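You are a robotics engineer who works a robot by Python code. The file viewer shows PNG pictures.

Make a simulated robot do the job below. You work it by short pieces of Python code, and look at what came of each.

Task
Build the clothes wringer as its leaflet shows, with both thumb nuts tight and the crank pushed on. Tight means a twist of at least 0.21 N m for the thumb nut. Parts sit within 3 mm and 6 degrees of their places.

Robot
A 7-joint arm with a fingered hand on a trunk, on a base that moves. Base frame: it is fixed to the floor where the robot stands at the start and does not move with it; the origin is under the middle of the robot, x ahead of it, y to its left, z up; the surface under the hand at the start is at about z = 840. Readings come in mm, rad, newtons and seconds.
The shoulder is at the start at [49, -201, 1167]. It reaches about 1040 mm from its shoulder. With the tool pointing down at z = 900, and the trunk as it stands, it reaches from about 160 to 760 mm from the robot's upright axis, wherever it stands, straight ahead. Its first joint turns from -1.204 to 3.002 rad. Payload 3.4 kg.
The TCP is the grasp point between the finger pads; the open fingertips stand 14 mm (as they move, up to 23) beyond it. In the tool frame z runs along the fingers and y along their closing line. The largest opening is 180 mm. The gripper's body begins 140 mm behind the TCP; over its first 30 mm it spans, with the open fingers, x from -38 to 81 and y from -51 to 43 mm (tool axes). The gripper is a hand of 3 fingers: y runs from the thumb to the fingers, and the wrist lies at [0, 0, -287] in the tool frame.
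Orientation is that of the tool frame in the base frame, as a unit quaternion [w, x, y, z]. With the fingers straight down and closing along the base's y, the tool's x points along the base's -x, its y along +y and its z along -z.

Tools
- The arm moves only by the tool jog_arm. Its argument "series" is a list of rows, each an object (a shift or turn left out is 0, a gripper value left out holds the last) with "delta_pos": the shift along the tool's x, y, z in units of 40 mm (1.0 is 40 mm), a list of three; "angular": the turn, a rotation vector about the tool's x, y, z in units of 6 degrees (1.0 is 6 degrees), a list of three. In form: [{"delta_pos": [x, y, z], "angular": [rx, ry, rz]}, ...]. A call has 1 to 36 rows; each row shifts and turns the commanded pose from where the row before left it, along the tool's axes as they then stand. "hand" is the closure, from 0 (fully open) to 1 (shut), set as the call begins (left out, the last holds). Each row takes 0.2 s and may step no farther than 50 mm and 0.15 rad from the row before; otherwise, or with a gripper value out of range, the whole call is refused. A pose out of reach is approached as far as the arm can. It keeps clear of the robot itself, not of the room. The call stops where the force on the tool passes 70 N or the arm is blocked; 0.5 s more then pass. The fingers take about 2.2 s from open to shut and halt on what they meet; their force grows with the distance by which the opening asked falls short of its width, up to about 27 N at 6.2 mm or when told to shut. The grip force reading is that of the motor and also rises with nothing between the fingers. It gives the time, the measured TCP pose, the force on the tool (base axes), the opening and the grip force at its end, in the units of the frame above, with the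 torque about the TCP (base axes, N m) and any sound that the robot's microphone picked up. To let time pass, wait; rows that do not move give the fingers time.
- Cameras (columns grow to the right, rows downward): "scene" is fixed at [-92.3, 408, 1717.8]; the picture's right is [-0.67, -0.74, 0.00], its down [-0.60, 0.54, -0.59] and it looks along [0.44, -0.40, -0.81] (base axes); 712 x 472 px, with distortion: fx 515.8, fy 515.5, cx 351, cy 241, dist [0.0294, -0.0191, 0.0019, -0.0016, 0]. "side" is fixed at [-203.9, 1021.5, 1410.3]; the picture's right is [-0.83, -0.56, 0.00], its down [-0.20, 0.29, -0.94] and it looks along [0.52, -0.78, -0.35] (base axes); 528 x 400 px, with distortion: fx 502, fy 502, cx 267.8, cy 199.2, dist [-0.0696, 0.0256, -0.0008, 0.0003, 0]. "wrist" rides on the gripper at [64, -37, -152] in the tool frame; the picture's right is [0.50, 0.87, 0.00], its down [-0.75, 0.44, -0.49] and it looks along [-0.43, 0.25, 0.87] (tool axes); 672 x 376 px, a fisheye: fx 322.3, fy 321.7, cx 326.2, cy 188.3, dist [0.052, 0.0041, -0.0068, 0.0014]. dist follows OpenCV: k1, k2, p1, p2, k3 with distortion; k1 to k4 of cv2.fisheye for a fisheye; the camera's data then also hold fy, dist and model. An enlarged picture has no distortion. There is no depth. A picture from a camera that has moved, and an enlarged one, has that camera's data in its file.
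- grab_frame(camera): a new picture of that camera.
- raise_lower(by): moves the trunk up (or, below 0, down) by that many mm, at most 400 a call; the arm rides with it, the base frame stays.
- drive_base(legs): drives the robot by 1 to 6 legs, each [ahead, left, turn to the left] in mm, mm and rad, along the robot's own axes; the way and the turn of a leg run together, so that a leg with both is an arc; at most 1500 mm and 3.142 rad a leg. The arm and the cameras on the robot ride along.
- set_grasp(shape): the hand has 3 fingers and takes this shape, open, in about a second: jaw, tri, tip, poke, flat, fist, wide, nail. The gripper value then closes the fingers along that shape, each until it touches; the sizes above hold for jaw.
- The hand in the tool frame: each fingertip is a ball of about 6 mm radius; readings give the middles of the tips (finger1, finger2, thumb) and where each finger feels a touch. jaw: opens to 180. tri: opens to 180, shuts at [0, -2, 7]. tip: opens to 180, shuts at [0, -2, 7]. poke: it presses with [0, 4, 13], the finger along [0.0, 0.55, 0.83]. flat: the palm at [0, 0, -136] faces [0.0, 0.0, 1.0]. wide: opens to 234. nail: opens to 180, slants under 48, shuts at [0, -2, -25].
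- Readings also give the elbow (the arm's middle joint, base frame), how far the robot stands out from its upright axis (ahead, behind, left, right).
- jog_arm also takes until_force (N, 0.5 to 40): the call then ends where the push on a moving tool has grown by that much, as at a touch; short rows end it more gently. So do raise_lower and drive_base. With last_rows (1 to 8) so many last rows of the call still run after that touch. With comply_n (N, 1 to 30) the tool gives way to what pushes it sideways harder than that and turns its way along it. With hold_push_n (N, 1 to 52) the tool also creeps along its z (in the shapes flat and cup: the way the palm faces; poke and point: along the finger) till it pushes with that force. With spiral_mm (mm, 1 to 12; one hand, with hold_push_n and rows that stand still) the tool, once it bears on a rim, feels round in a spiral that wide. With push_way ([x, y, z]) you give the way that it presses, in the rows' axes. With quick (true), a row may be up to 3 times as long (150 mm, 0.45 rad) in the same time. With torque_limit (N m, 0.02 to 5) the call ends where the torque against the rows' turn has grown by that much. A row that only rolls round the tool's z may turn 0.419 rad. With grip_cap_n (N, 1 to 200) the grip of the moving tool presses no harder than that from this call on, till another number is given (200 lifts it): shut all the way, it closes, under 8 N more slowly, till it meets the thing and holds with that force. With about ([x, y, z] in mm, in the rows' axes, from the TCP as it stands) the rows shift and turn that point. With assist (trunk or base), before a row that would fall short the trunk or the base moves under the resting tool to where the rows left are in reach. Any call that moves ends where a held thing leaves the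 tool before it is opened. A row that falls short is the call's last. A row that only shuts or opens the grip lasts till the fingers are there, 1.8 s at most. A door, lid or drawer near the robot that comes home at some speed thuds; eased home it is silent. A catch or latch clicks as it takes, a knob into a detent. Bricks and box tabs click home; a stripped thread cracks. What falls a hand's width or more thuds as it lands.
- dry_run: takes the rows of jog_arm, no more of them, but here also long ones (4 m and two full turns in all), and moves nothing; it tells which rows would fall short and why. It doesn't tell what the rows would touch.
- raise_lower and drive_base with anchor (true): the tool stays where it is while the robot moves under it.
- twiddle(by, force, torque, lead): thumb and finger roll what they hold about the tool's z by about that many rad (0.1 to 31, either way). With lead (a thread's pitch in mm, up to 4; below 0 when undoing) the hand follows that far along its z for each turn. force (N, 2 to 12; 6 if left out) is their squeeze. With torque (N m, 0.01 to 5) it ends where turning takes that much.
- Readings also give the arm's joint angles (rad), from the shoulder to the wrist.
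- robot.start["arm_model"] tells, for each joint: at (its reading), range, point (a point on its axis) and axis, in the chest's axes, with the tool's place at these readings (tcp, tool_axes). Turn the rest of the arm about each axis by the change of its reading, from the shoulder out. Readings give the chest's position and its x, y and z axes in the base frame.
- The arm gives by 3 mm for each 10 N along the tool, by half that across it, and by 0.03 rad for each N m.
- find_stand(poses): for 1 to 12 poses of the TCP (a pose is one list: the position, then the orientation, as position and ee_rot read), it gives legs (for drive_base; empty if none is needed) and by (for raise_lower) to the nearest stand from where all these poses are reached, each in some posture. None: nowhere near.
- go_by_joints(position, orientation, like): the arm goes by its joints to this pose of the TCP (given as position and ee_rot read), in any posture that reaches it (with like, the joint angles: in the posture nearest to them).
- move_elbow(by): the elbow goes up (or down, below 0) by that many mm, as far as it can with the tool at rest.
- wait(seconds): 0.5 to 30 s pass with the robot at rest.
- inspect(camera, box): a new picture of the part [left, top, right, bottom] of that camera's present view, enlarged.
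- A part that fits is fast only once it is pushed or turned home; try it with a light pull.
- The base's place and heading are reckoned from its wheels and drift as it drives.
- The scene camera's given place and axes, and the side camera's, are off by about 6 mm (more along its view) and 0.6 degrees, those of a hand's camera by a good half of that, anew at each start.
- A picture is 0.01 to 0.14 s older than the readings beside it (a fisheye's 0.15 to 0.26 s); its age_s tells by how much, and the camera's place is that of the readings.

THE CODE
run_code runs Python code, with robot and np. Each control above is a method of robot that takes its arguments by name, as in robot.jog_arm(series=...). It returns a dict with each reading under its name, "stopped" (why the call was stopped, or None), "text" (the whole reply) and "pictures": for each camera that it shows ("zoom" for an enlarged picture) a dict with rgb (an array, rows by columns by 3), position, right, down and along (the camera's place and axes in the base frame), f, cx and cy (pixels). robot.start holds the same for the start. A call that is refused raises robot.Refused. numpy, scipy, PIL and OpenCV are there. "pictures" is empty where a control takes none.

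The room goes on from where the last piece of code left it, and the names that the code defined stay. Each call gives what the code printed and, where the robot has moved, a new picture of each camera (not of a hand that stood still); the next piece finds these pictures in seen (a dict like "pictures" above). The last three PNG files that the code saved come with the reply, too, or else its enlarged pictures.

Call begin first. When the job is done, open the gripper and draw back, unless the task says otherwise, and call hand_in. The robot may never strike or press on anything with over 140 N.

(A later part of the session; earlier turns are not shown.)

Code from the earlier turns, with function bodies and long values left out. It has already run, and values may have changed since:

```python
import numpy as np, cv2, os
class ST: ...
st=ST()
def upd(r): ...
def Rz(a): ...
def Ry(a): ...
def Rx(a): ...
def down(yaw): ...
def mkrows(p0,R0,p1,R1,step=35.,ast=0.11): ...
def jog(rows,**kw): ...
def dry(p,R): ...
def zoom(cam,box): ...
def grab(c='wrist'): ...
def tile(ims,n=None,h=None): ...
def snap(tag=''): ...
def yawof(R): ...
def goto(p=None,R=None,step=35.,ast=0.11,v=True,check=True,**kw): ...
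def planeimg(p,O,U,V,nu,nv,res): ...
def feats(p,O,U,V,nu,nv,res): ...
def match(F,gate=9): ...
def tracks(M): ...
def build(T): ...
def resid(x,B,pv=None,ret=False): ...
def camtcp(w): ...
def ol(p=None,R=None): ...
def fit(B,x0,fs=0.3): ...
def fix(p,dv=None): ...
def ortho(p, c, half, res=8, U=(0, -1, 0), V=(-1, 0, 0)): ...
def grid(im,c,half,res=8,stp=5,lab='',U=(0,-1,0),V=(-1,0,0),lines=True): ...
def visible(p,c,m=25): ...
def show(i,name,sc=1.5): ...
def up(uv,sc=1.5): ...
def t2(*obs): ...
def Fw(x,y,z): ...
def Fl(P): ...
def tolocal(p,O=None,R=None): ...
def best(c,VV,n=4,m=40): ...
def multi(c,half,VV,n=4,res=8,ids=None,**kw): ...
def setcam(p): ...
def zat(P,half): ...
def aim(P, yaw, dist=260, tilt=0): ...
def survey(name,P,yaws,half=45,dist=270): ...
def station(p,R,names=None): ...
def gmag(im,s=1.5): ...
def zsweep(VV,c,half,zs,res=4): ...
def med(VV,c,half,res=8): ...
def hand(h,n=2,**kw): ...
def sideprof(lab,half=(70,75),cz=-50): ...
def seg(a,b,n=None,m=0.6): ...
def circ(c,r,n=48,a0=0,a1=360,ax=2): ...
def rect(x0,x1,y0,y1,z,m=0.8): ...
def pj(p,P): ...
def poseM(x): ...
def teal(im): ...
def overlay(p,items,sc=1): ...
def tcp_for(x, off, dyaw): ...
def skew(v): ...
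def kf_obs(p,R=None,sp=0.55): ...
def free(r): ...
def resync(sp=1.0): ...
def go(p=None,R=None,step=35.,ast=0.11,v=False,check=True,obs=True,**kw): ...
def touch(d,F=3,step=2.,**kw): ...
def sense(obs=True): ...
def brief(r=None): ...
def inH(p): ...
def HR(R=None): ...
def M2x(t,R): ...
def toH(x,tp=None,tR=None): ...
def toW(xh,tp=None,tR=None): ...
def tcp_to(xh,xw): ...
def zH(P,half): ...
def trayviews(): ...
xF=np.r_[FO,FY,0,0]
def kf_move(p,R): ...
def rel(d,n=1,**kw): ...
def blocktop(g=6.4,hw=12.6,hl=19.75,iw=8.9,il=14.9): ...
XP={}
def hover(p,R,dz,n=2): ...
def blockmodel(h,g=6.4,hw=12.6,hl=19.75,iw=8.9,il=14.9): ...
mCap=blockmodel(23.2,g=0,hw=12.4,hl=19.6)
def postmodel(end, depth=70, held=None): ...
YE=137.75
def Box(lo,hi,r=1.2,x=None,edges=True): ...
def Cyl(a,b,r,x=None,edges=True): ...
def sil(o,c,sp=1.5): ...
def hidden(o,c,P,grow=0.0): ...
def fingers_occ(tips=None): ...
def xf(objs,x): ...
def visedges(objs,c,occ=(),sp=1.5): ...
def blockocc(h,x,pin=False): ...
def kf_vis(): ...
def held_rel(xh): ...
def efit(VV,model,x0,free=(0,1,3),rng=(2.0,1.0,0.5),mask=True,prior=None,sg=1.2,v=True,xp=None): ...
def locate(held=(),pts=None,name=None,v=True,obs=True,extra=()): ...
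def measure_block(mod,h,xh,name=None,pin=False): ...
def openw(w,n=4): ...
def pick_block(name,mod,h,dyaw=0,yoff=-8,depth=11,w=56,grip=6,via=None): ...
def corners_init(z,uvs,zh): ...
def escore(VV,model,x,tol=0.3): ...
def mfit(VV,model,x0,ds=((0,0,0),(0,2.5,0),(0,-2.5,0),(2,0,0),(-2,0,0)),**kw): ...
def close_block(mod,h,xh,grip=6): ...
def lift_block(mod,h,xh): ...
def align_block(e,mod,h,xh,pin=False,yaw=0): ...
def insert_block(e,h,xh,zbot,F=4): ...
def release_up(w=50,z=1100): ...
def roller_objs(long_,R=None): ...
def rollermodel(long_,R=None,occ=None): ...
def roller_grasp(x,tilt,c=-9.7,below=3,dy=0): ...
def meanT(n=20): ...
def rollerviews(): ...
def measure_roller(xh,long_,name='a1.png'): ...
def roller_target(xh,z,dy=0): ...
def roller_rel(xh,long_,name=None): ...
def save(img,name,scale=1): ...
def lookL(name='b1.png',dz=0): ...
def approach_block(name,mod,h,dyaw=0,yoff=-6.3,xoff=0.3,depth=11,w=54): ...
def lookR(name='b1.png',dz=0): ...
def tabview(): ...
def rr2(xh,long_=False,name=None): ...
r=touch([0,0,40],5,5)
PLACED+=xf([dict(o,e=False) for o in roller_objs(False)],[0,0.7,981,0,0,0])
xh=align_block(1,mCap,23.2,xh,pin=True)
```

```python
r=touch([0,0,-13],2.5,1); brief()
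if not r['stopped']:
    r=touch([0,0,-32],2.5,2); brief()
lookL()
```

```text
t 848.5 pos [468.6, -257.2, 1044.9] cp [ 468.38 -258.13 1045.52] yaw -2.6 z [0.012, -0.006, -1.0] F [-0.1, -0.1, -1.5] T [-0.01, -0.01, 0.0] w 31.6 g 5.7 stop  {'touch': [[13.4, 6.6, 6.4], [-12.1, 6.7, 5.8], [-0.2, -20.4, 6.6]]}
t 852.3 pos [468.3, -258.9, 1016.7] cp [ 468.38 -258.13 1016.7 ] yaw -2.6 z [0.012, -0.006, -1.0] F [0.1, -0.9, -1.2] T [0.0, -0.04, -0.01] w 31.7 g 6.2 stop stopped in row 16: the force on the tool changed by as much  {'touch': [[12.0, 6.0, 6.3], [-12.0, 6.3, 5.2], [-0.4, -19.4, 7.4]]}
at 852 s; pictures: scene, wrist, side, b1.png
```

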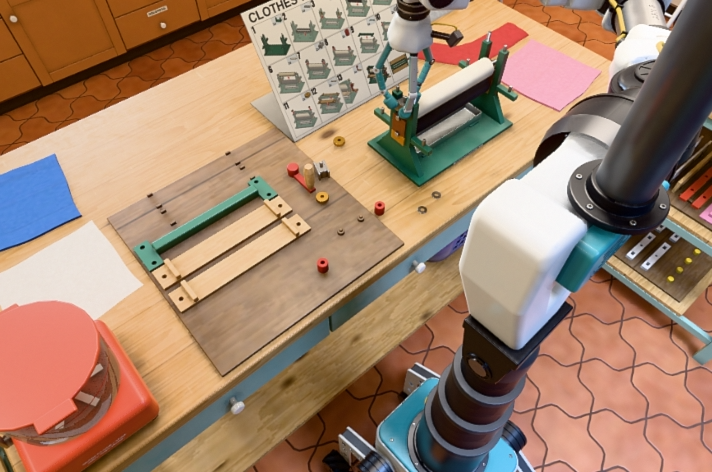

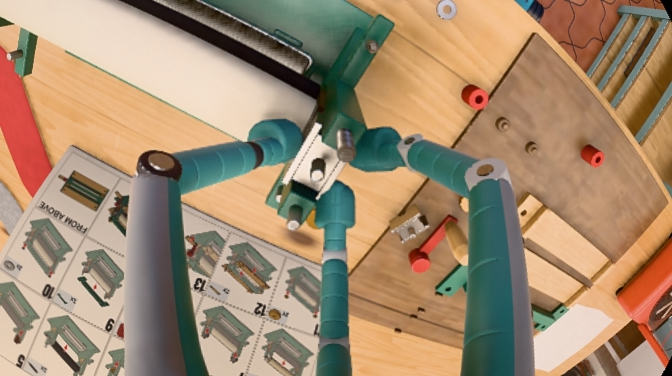

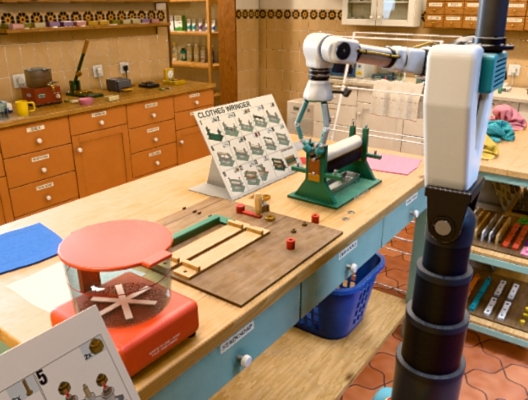

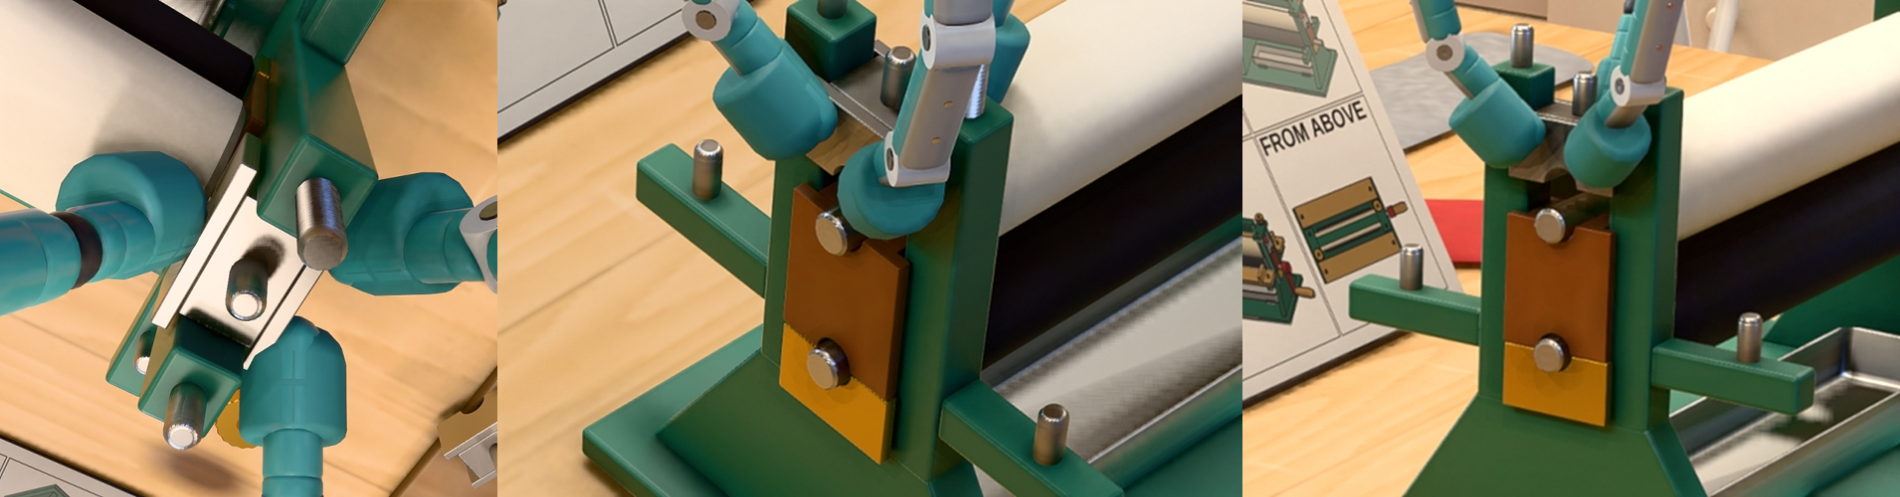

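```python
rel([0,0,1.0]); release_up(w=50,z=1085); brief(); sense(); lookL()
```

```text
t 857.0 pos [469.6, -259.1, 1085.3] cp [ 469.22 -258.8  1085.26] yaw -2.6 z [0.014, -0.002, -1.0] F [0.2, -1.5, -0.1] T [0.0, 0.0, -0.02] w 50.2 g 0.0 stop  {}
at 857 s; pictures: scene, wrist, side, b1.png
```

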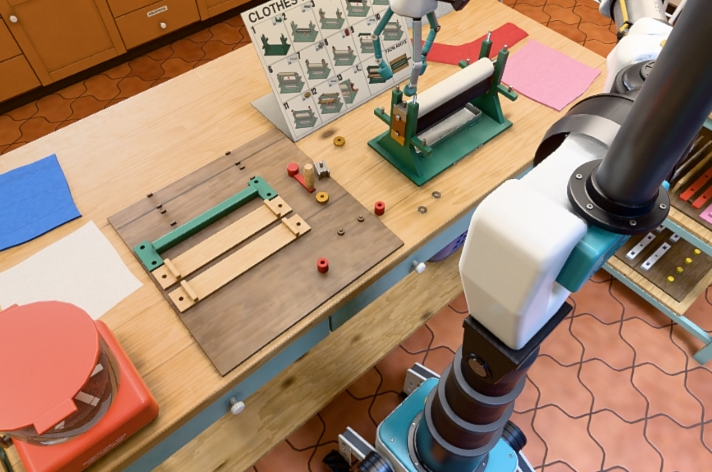

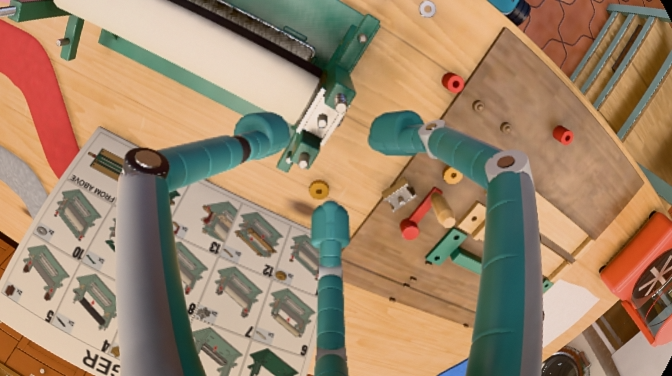

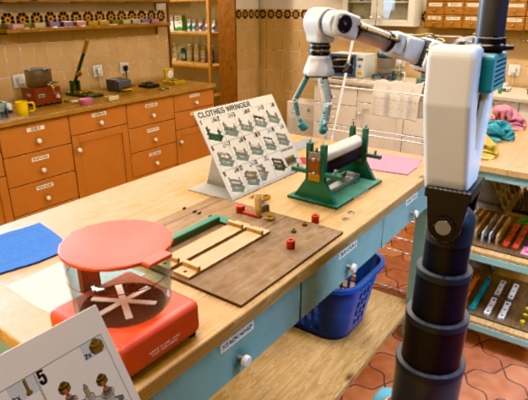

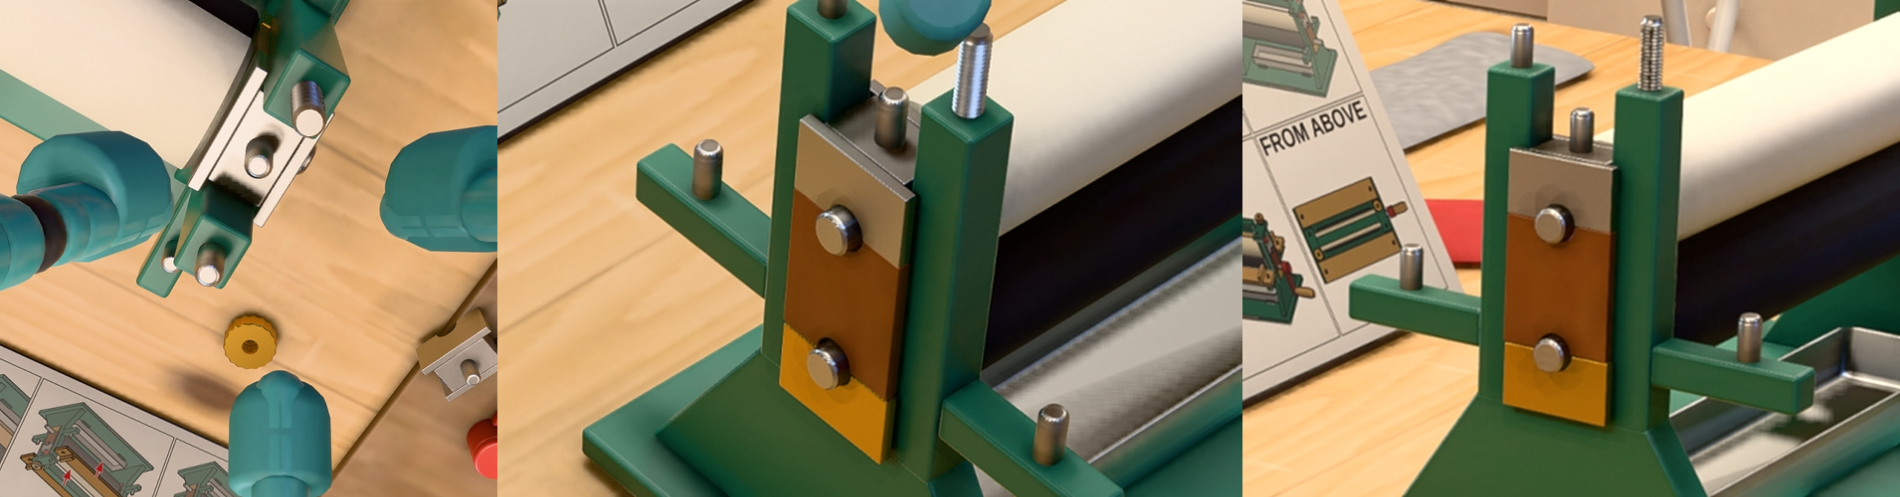

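```python
print(len(PLACED), PLACED[-3:])
PLACED+=blockocc(23.2,np.r_[0,YE,1004.2-xF[2] if False else 1004.2,0,0,0],True) if False else []
print(xF)
print(XP)
```

```text
11 [{'k': 'c', 'a': array([   0. , -121.2,    0. ]), 'b': array([  0. , 121.2,   0. ]), 'r': 22.0, 'x': array([  0. ,   0.7, 981. ,   0. ,   0. ,   0. ]), 'e': False}, {'k': 'c', 'a': array([  0. , 124.2,   0. ]), 'b': array([  0. , 153.5,   0. ]), 'r': 5.9, 'x': array([  0. ,   0.7, 981. ,   0. ,   0. ,   0. ]), 'e': False}, {'k': 'c', 'a': array([   0. , -124.2,    0. ]), 'b': array([   0. , -153.5,    0. ]), 'r': 5.9, 'x': array([  0. ,   0.7, 981. ,   0. ,   0. ,   0. ]), 'e': False}]
[ 461.59 -402.7     0.     -2.93    0.      0.  ]
{'brass1': array([343.69, 244.89, 870.11,  -2.2 ,   0.  ,   0.  ]), 'brass2': array([416.77, 247.23, 870.2 ,  -0.39,   0.  ,   0.  ]), 'brown1': array([348.42, 136.42, 893.36, -14.59,   0.  ,   0.  ]), 'brown2': array([399.02, 168.74, 893.4 ,   1.02,   0.  ,   0.  ]), 'cap1': array([372.63, -72.45, 870.8 ,  -1.83,   0.  ,   0.  ]), 'cap2': array([ 558.82, -104.03,  870.76,  -21.92,    0.  ,    0.  ]), 'black': array([673.67, 121.72, 869.8 ,  -2.19,   0.  ,   0.  ]), 'cream': array([735.02, 119.42, 869.8 ,  -2.16,   0.  ,   0.  ])}
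at 857 s; pictures: none, as the robot has not moved
```

```python
PLACED+=blockocc(23.2,np.r_[0,YE,1004.2,0,0,0],True)
x=XP['cap2'].copy()
openw(30)
go([520,-160,1085],down(18)); go([x[0],x[1],1000]); go([x[0],x[1],945]); sense()
z=zat(x[:3],36)
x=mfit([z],mCap,x,rng=(1.5,0.8,0.4))
save(tile([overlay(z,[(mCap,x)]),zat(x[:3],90)['rgb']],2,800),'a1.png'); print(st.fp,st.cp)
```

```text
mfit [ 557.79 -104.08  870.76  -22.02    0.      0.  ] score 9.4 in 0.78
[ 559.98 -103.28  945.54] [ 559.76 -103.52  945.45]
at 864 s; pictures: scene, wrist, side, a1.png
```

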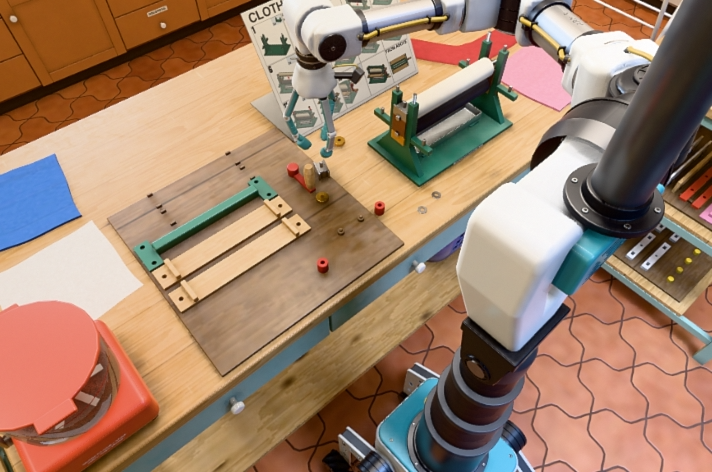

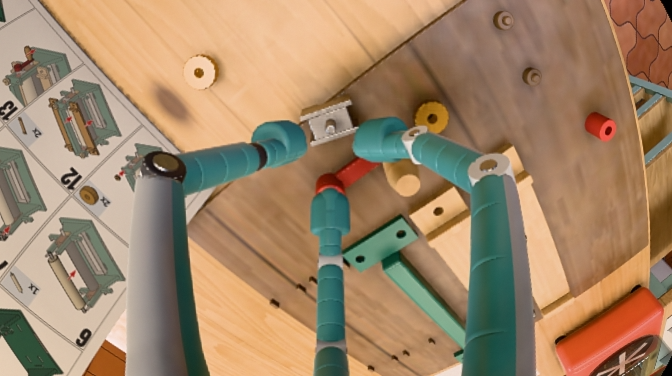

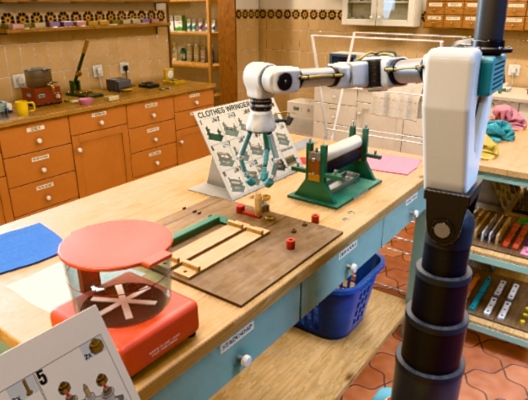

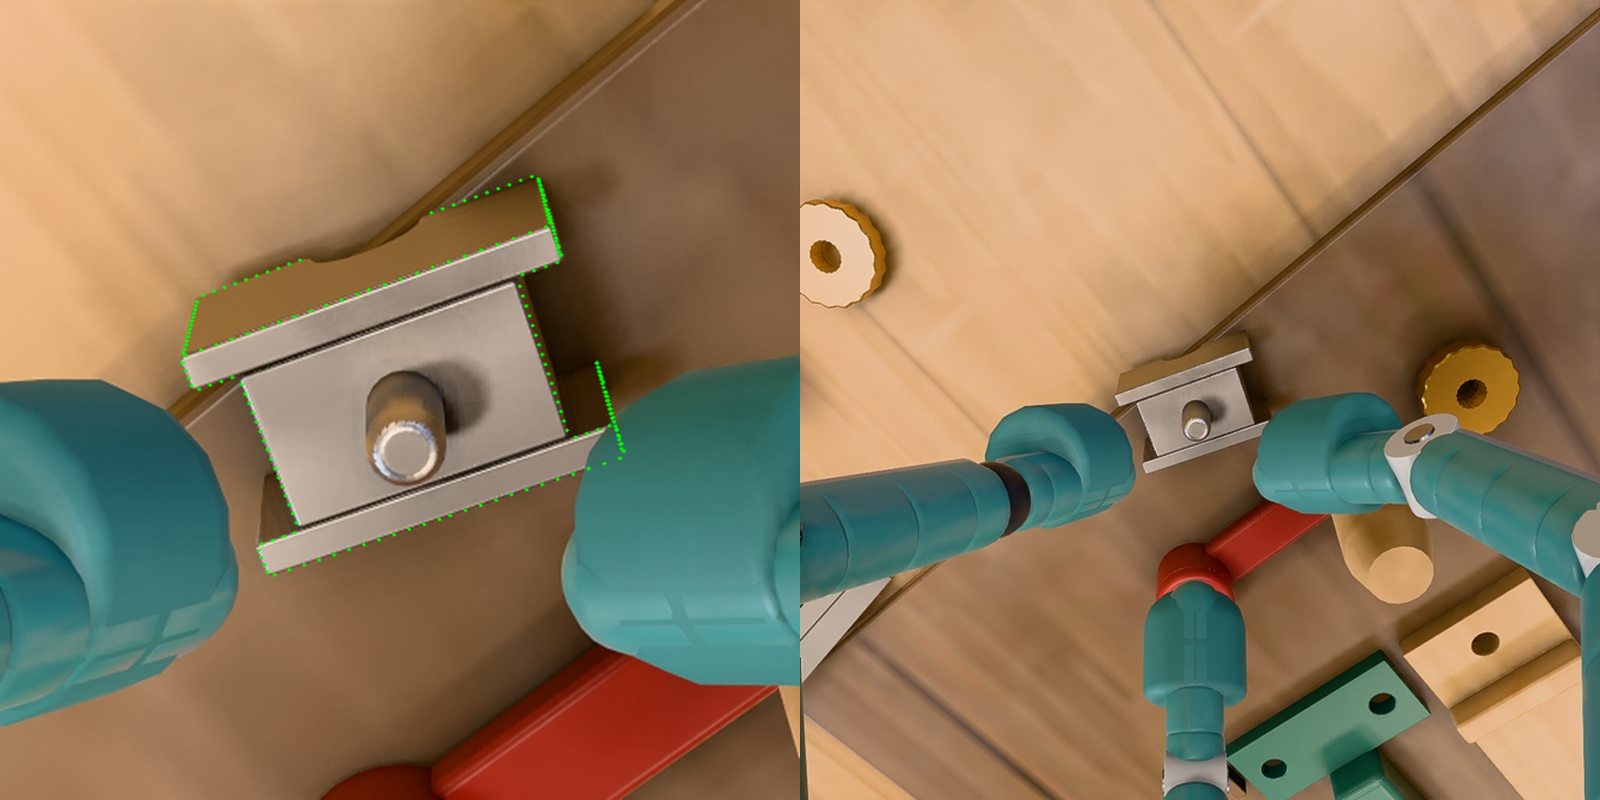

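```python
XP['cap2']=x.copy()
p=np.array([x[0],x[1],0.])+np.r_[(st.cp-st.fp)[:2],0]
go([p[0],p[1],903],step=15); sense()
z=inH(zH([0,0,-32],34)); xh=mfit([z],mCap,toH(x),free=(0,1,3),rng=(1.2,0.6,0.3),prior=[3,3,3]); 
rel(HR()@np.array([xh[0],xh[1],0])*0.9)
r=touch([0,0,887.0-st.cp[2]],2,2); brief(); sense()
z=inH(zH([0,0,-18],34)); xh=mfit([z],mCap,toH(x),free=(0,1,3),rng=(1.2,0.6,0.3),prior=[3,3,3]); 
save(tile([overlay(z,[(mCap,xh)]),zoom('scene',[300,145,345,190])['rgb'],zoom('side',[245,180,285,220])['rgb']],3,600),'a1.png'); print(st.fp,st.cp)
```

```text
mfit [  0.73   0.56 -33.49 -40.71  -0.06   0.06] score 7.0 in 0.90
t 868.6 pos [557.4, -104.5, 885.3] cp [ 557.47 -103.9   887.  ] yaw 18.3 z [0.0, 0.0, -1.0] F [1.0, -0.2, 0.2] T [-0.02, 0.02, 0.01] w 30.8 g 0.1 stop  {}
mfit [ -0.97   0.57 -14.59 -41.08  -0.08   0.02] score 7.4 in 0.88
[ 557.64 -104.39  885.35] [ 557.65 -104.11  886.3 ]
at 869 s; pictures: scene, wrist, side, a1.png
```

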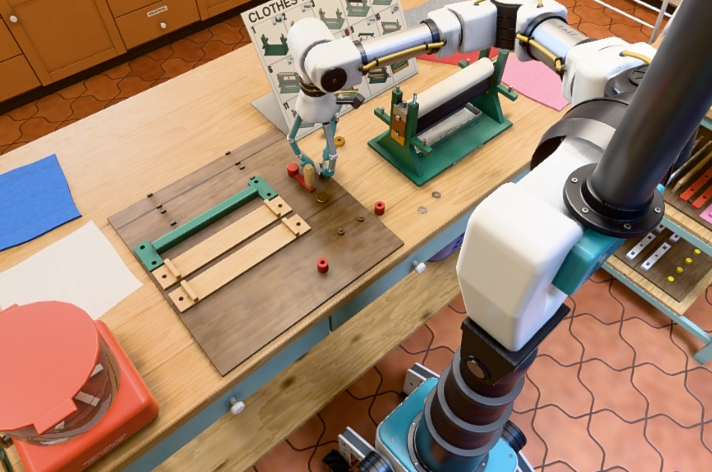

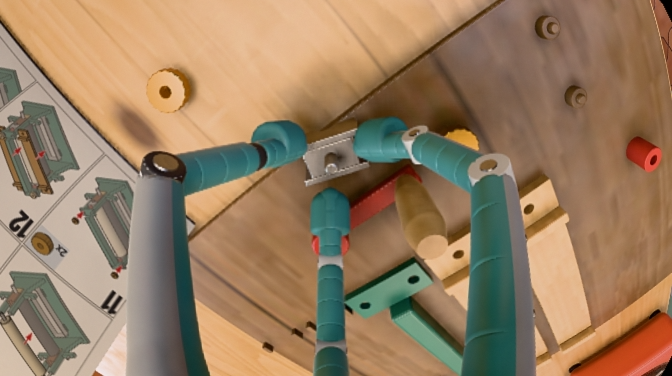

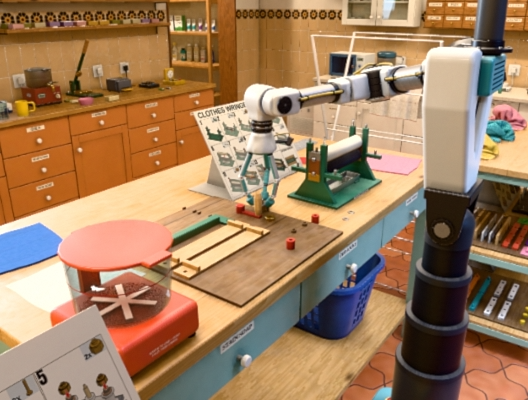

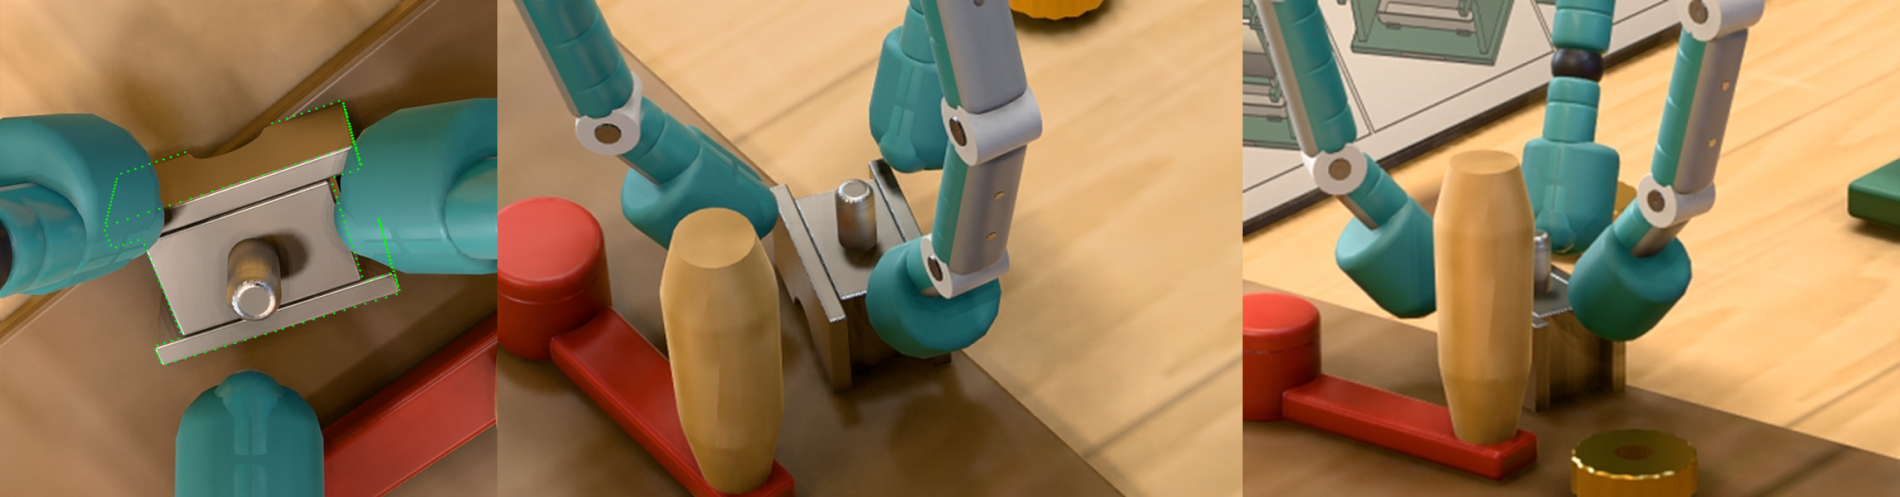

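```python
z=inH(zH([0,0,-18],34)); xh=efit([z],mCap,xh,free=(0,1,2,3),rng=(1.0,0.6,0.3),prior=[3,3,1,3]); 
rel(HR()@np.array([-0.7,0.4,0]))
hand(1-15/180,3,grip_cap_n=6); brief(); print(st.r['fingertips'])
hand(1,8,grip_cap_n=6); sense(obs=False); brief(); print(st.r['fingertips'])
save(tile([zH([0,0,-15],34)['rgb'],zoom('scene',[300,145,345,190])['rgb'],zoom('side',[245,180,285,220])['rgb']],3,600),'a1.png')
```

```text
fit [ -0.78   0.69 -15.04 -41.11  -0.08   0.02] n 126 med 0.09 in 0.89
t 870.5 pos [557.5, -103.9, 886.4] cp [ 556.86 -103.95  886.3 ] yaw 18.3 z [0.0, 0.0, -1.0] F [-0.23, 0.17, 0.06] T [0.01, 0.03, -0.01] w 15.0 g 0.1 stop  {}
[[12.1, 6.7, 6.8], [-11.7, 7.4, 8.3], [-0.5, -14.1, 7.2]]
t 873.4 pos [557.5, -103.9, 886.0] cp [ 556.86 -103.95  886.3 ] yaw 18.3 z [0.0, 0.0, -1.0] F [0.23, -0.12, 0.0] T [0.02, 0.0, 0.01] w 5.6 g 6.0 stop  {'touch': [[2.5, 1.6, 7.4], [-2.9, 2.3, 7.1], [0.2, -3.9, 5.5]]}
[[7.1, 4.2, 6.9], [-6.8, 3.5, 7.1], [-0.3, -7.8, 6.5]]
at 873 s; pictures: scene, wrist, side, a1.png
```

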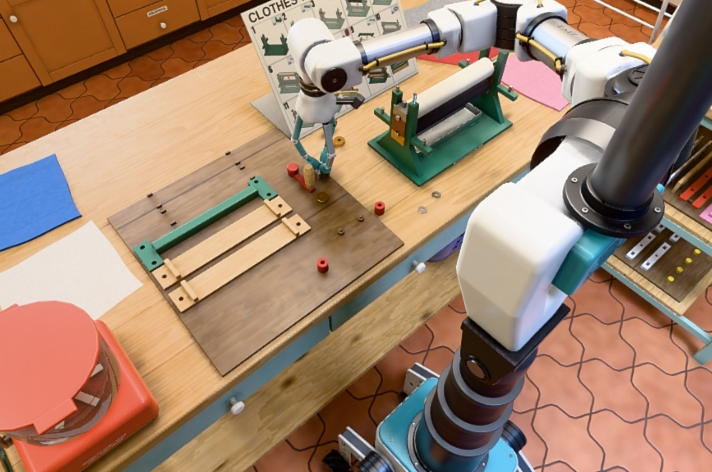

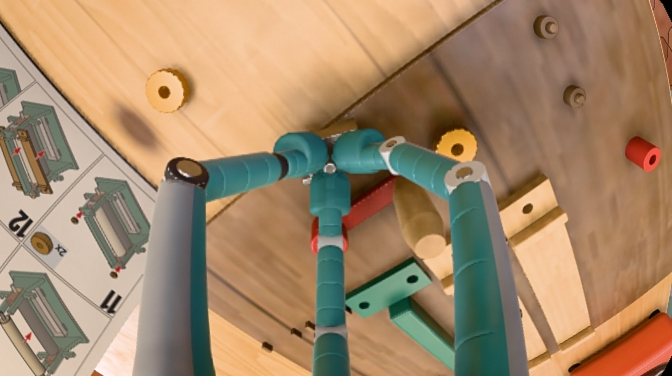

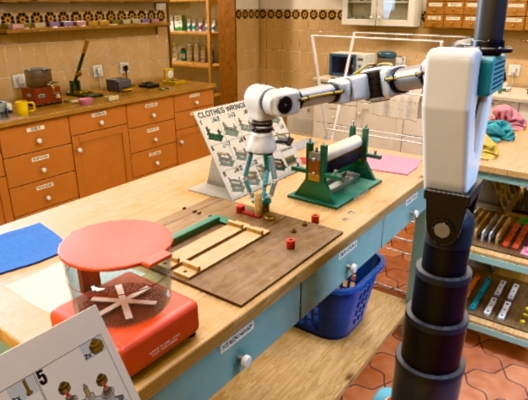

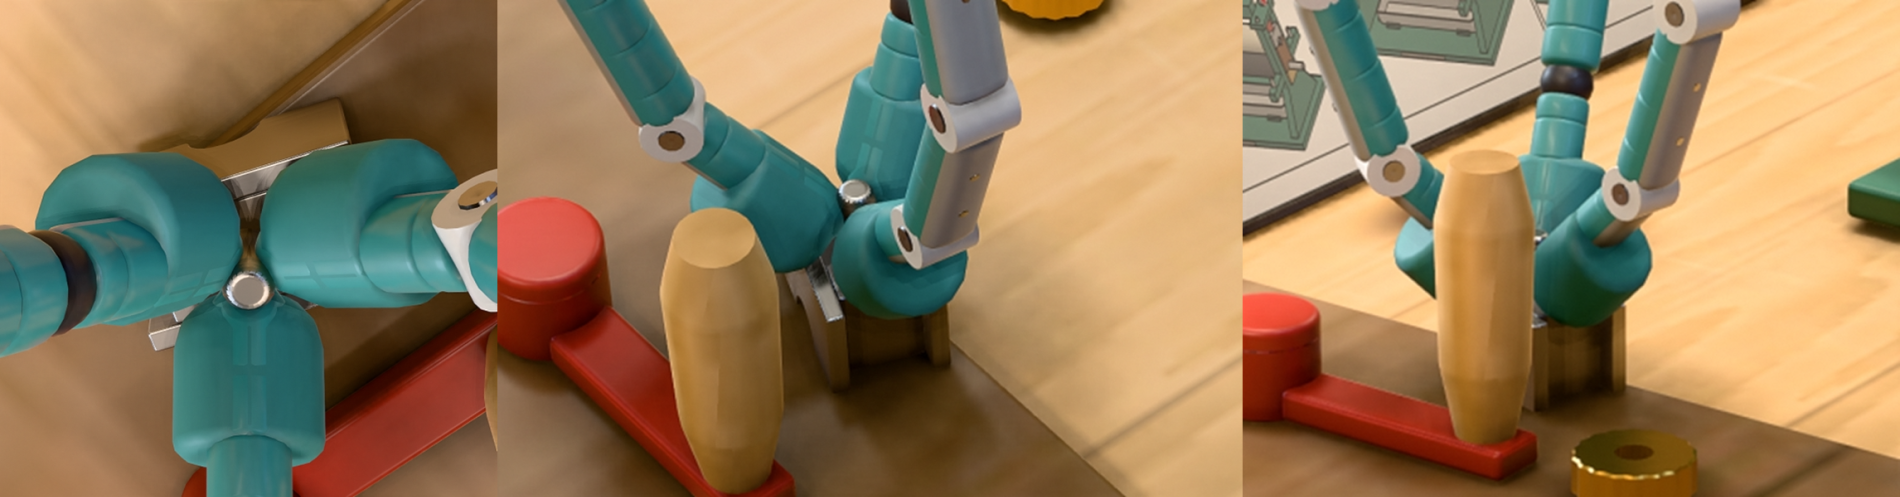

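```python
go(st.cp+[0,0,8],step=3); sense(); brief()
save(tile([zH([0,0,-15],34)['rgb'],zoom('scene',[300,145,345,190])['rgb'],zoom('side',[245,180,285,220])['rgb']],3,600),'a1.png')
```

```text
t 874.9 pos [556.2, -103.3, 894.0] cp [ 556.57 -104.35  893.61] yaw 18.3 z [0.0, 0.0, -1.0] F [-0.11, 0.3, -1.02] T [-0.01, 0.0, -0.01] w 6.0 g 5.7 stop  {'touch': [[2.8, 2.2, 7.3], [-3.0, 1.0, 7.1], [-0.1, -3.7, 6.8]]}
at 875 s; pictures: scene, wrist, side, a1.png
```

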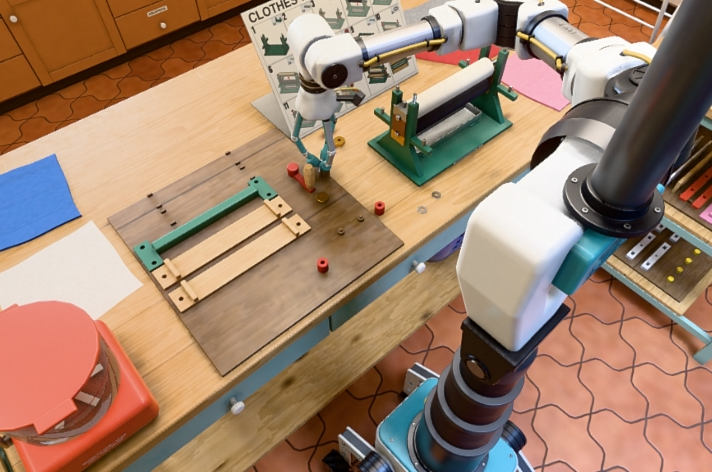

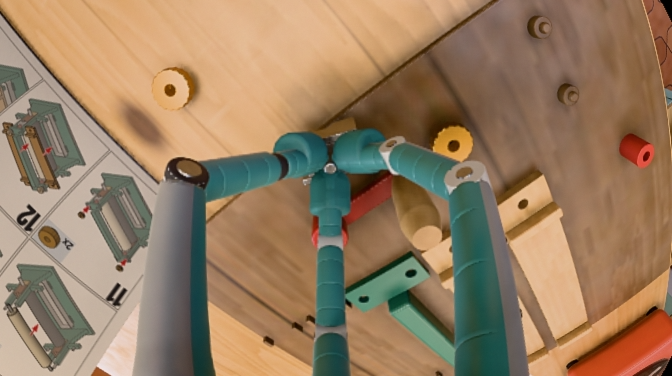

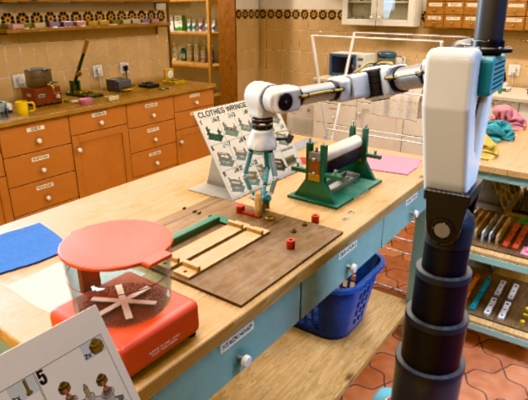

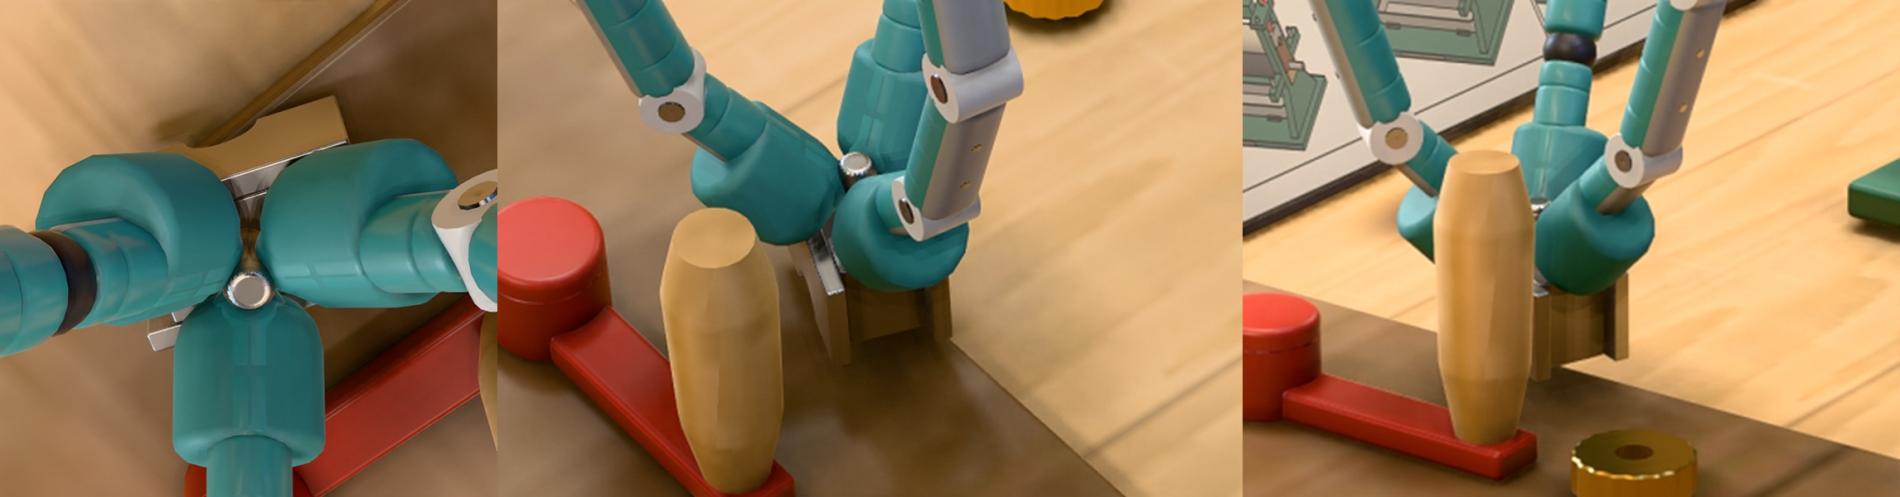

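```python
st.load=np.array([0,0,-1.05])
go([st.cp[0],st.cp[1],968],step=12); go([440,20,960],down(30),step=20,ast=0.05); go([405,170,925],down(38),step=20,ast=0.05); go([405,170,893],step=10)
r=touch([0,0,-12],2,1.5); brief(); 
openw(30); st.load=np.zeros(3); r=touch([0,0,35],4,5); sense(); 
x=np.array([st.fp[0],st.fp[1],870.8,-2,0,0]); z=zat(x[:3],36); x=mfit([z],mCap,x,rng=(1.5,0.8,0.4)); XP['cap2']=x
save(overlay(z,[(mCap,x)]),'a1.png')
```

```text
t 884.7 pos [404.4, 171.7, 886.2] cp [404.35 169.71 886.2 ] yaw 38.2 z [-0.001, 0.004, -1.0] F [-0.7, 0.7, 0.3] T [-0.01, 0.0, -0.02] w 5.8 g 5.9 stop stopped in row 8: the force on the tool changed by as much a {'touch': [[3.7, 1.9, 7.5], [-3.2, 1.3, 6.5], [0.0, -3.6, 5.8]]}
mfit [403.16 169.89 870.8   -5.92   0.     0.  ] score 8.0 in 0.86
at 889 s; pictures: scene, wrist, side, a1.png
```

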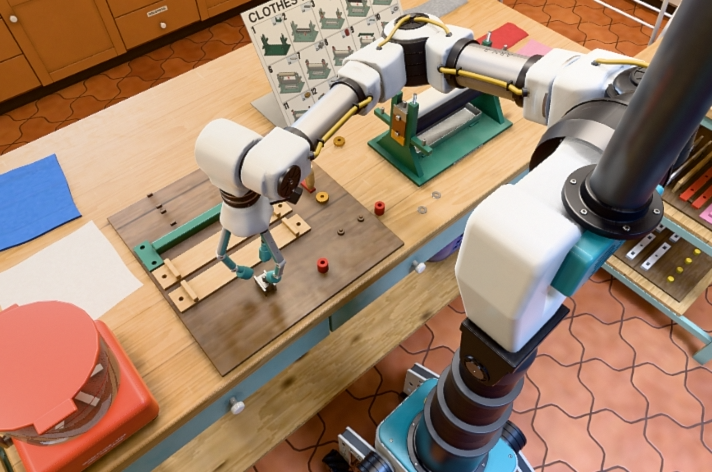

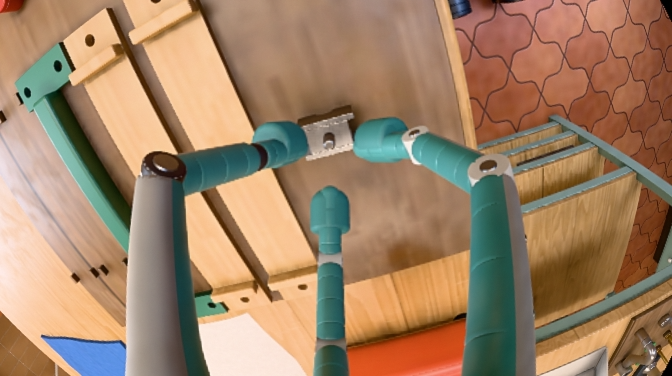

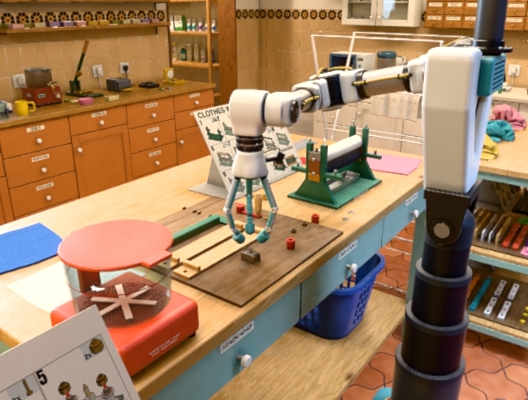

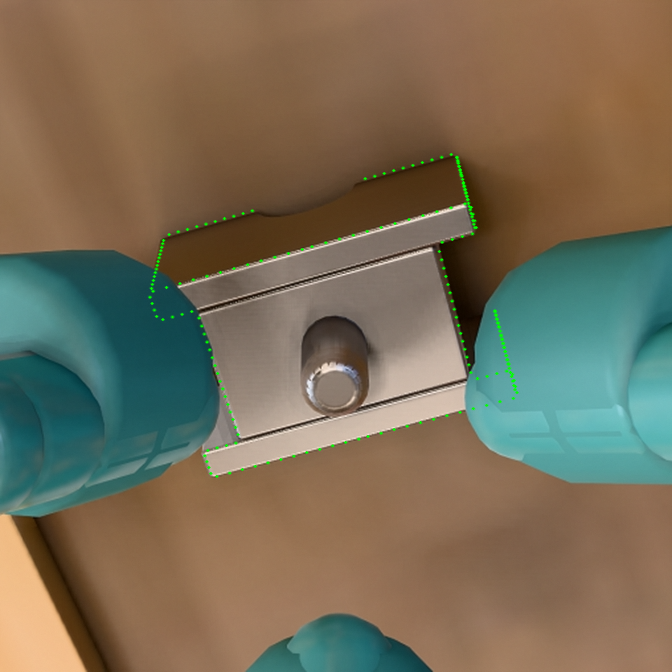

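```python
xh=approach_block('cap2',mCap,23.2,depth=7,yoff=-6.2)
xh=close_block(mCap,23.2,xh)
```

```text
mfit [403.58 169.9  870.8   -5.84   0.     0.  ] score 8.7 in 0.75
mfit [-0.03 -6.63 -0.87 -0.01  0.    0.  ] score 9.0 in 0.90
mfit [ 0.91 -5.91 -0.86  0.06  0.    0.  ] score 8.7 in 0.92
mfit [ 0.67 -6.16 -0.79  0.04  0.    0.  ] score 8.8 in 0.94
mfit [ 0.32 -5.99 -0.82 -0.04  0.    0.  ] score 8.7 in 0.93
[[18.3, 11.3, 6.9], [-18.5, 10.9, 6.8], [0.5, -24.5, 7.4]] [[18.1, 5.8, 6.9], [-18.8, 5.7, 7.1], [0.0, -20.8, 6.9]]
t 905.2 pos [404.0, 177.1, 871.5] cp [404.29 176.1  870.8 ] yaw -6.1 z [-0.004, 0.004, -1.0] F [0.55, 1.26, 1.63] T [-0.01, 0.0, -0.03] w 32.1 g 6.4 stop  {'touch': [[16.1, 5.3, 7.1], [-15.7, 4.4, 5.5], [-0.2, -19.8, 7.0]]}
mfit [ 0.04 -7.24 -0.82 -0.35 -0.27  0.  ] score 8.2 in 0.91
at 905 s; pictures: scene, wrist, side, a1.png
```

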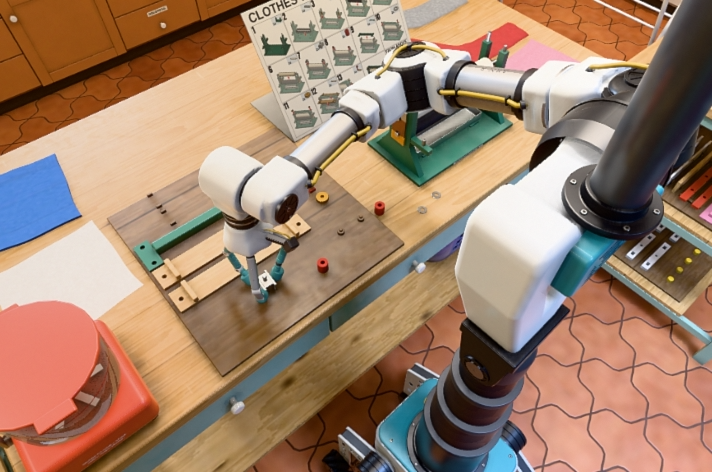

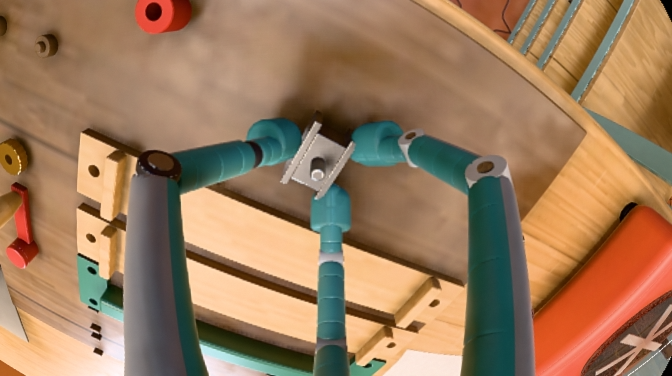

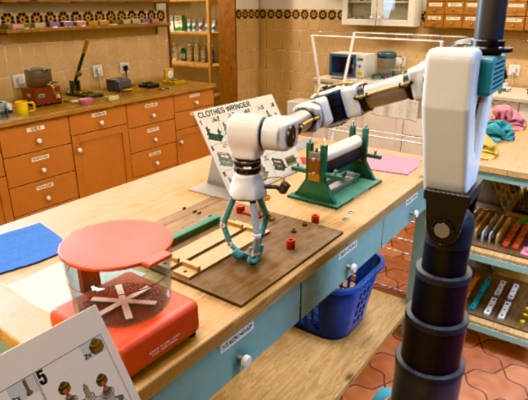

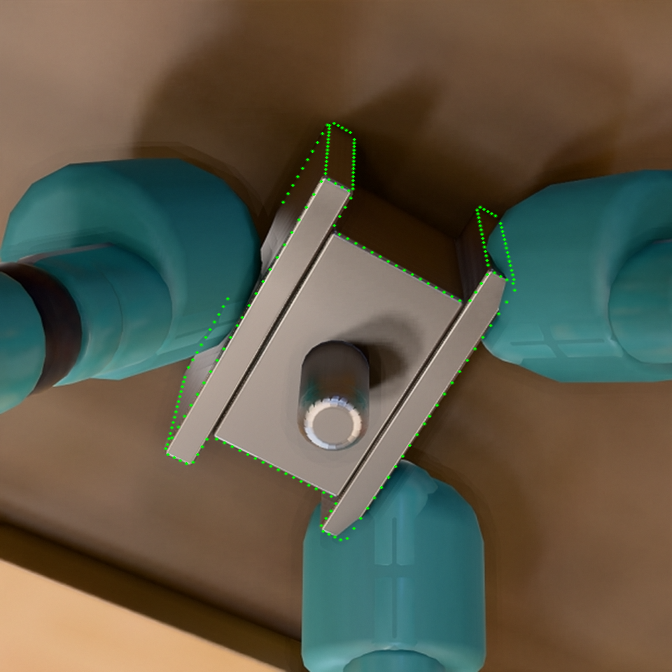

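```python
xh=lift_block(mCap,23.2,xh)
go([st.cp[0],st.cp[1],1000]); go([440,-100,1105],step=25); go([450,-450,1105],step=25)
xh=align_block(-1,mCap,23.2,xh,pin=True); brief()
```

```text
t 907.8 pos [404.8, 176.2, 927.7] cp [404.44 176.54 928.5 ] yaw -6.1 z [-0.004, 0.006, -1.0] F [0.06, -0.18, -1.4] T [0.03, 0.0, -0.04] w 32.8 g 6.2 stop  {'touch': [[16.3, 4.5, 6.8], [-16.0, 6.0, 5.8], [0.4, -21.2, 6.8]]}
fit [-0.12 -7.73 -0.84 -0.1  -0.07 -0.29] n 161 med 0.11 in 0.91
fit [ 0.12 -6.73 -0.85 -0.33  0.08  0.13] n 167 med 0.12 in 0.77
fit [-0.3   0.09  0.32 -0.12  0.09 -0.05] n 883 med 0.21 in 0.62
rel [   0.12 -136.32 1078.23   -0.03    0.19    0.43] bottom [  -0.06 -136.24 1055.03]
fit [ 0.16 -6.88 -0.87 -0.5   0.06  0.19] n 167 med 0.12 in 0.73
fit [-0.74 -0.6   0.36 -0.12  0.09 -0.01] n 890 med 0.22 in 0.57
rel [  -0.3  -139.01 1056.8    -0.2    -0.18    0.06] bottom [  -0.32 -139.08 1033.6 ]
fit [ 0.13 -6.88 -0.88 -0.51  0.04  0.35] n 166 med 0.11 in 0.82
fit [-0.6  -0.43  0.34 -0.09  0.1  -0.01] n 889 med 0.19 in 0.61
rel [   0.37 -137.62 1055.17   -0.25   -0.14    0.25] bottom [   0.27 -137.68 1031.97]
t 923.8 pos [454.9, -533.9, 1056.5] cp [ 455.07 -533.3  1056.78] yaw -2.7 z [0.002, -0.002, -1.0] F [-0.29, -0.25, -1.03] T [0.03, 0.03, -0.02] w 31.0 g 6.6 stop  {'touch': [[12.9, 6.8, 6.2], [-13.2, 7.0, 6.4], [0.0, -19.6, 7.0]]}
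at 924 s; pictures: scene, wrist, side, a1.png
```

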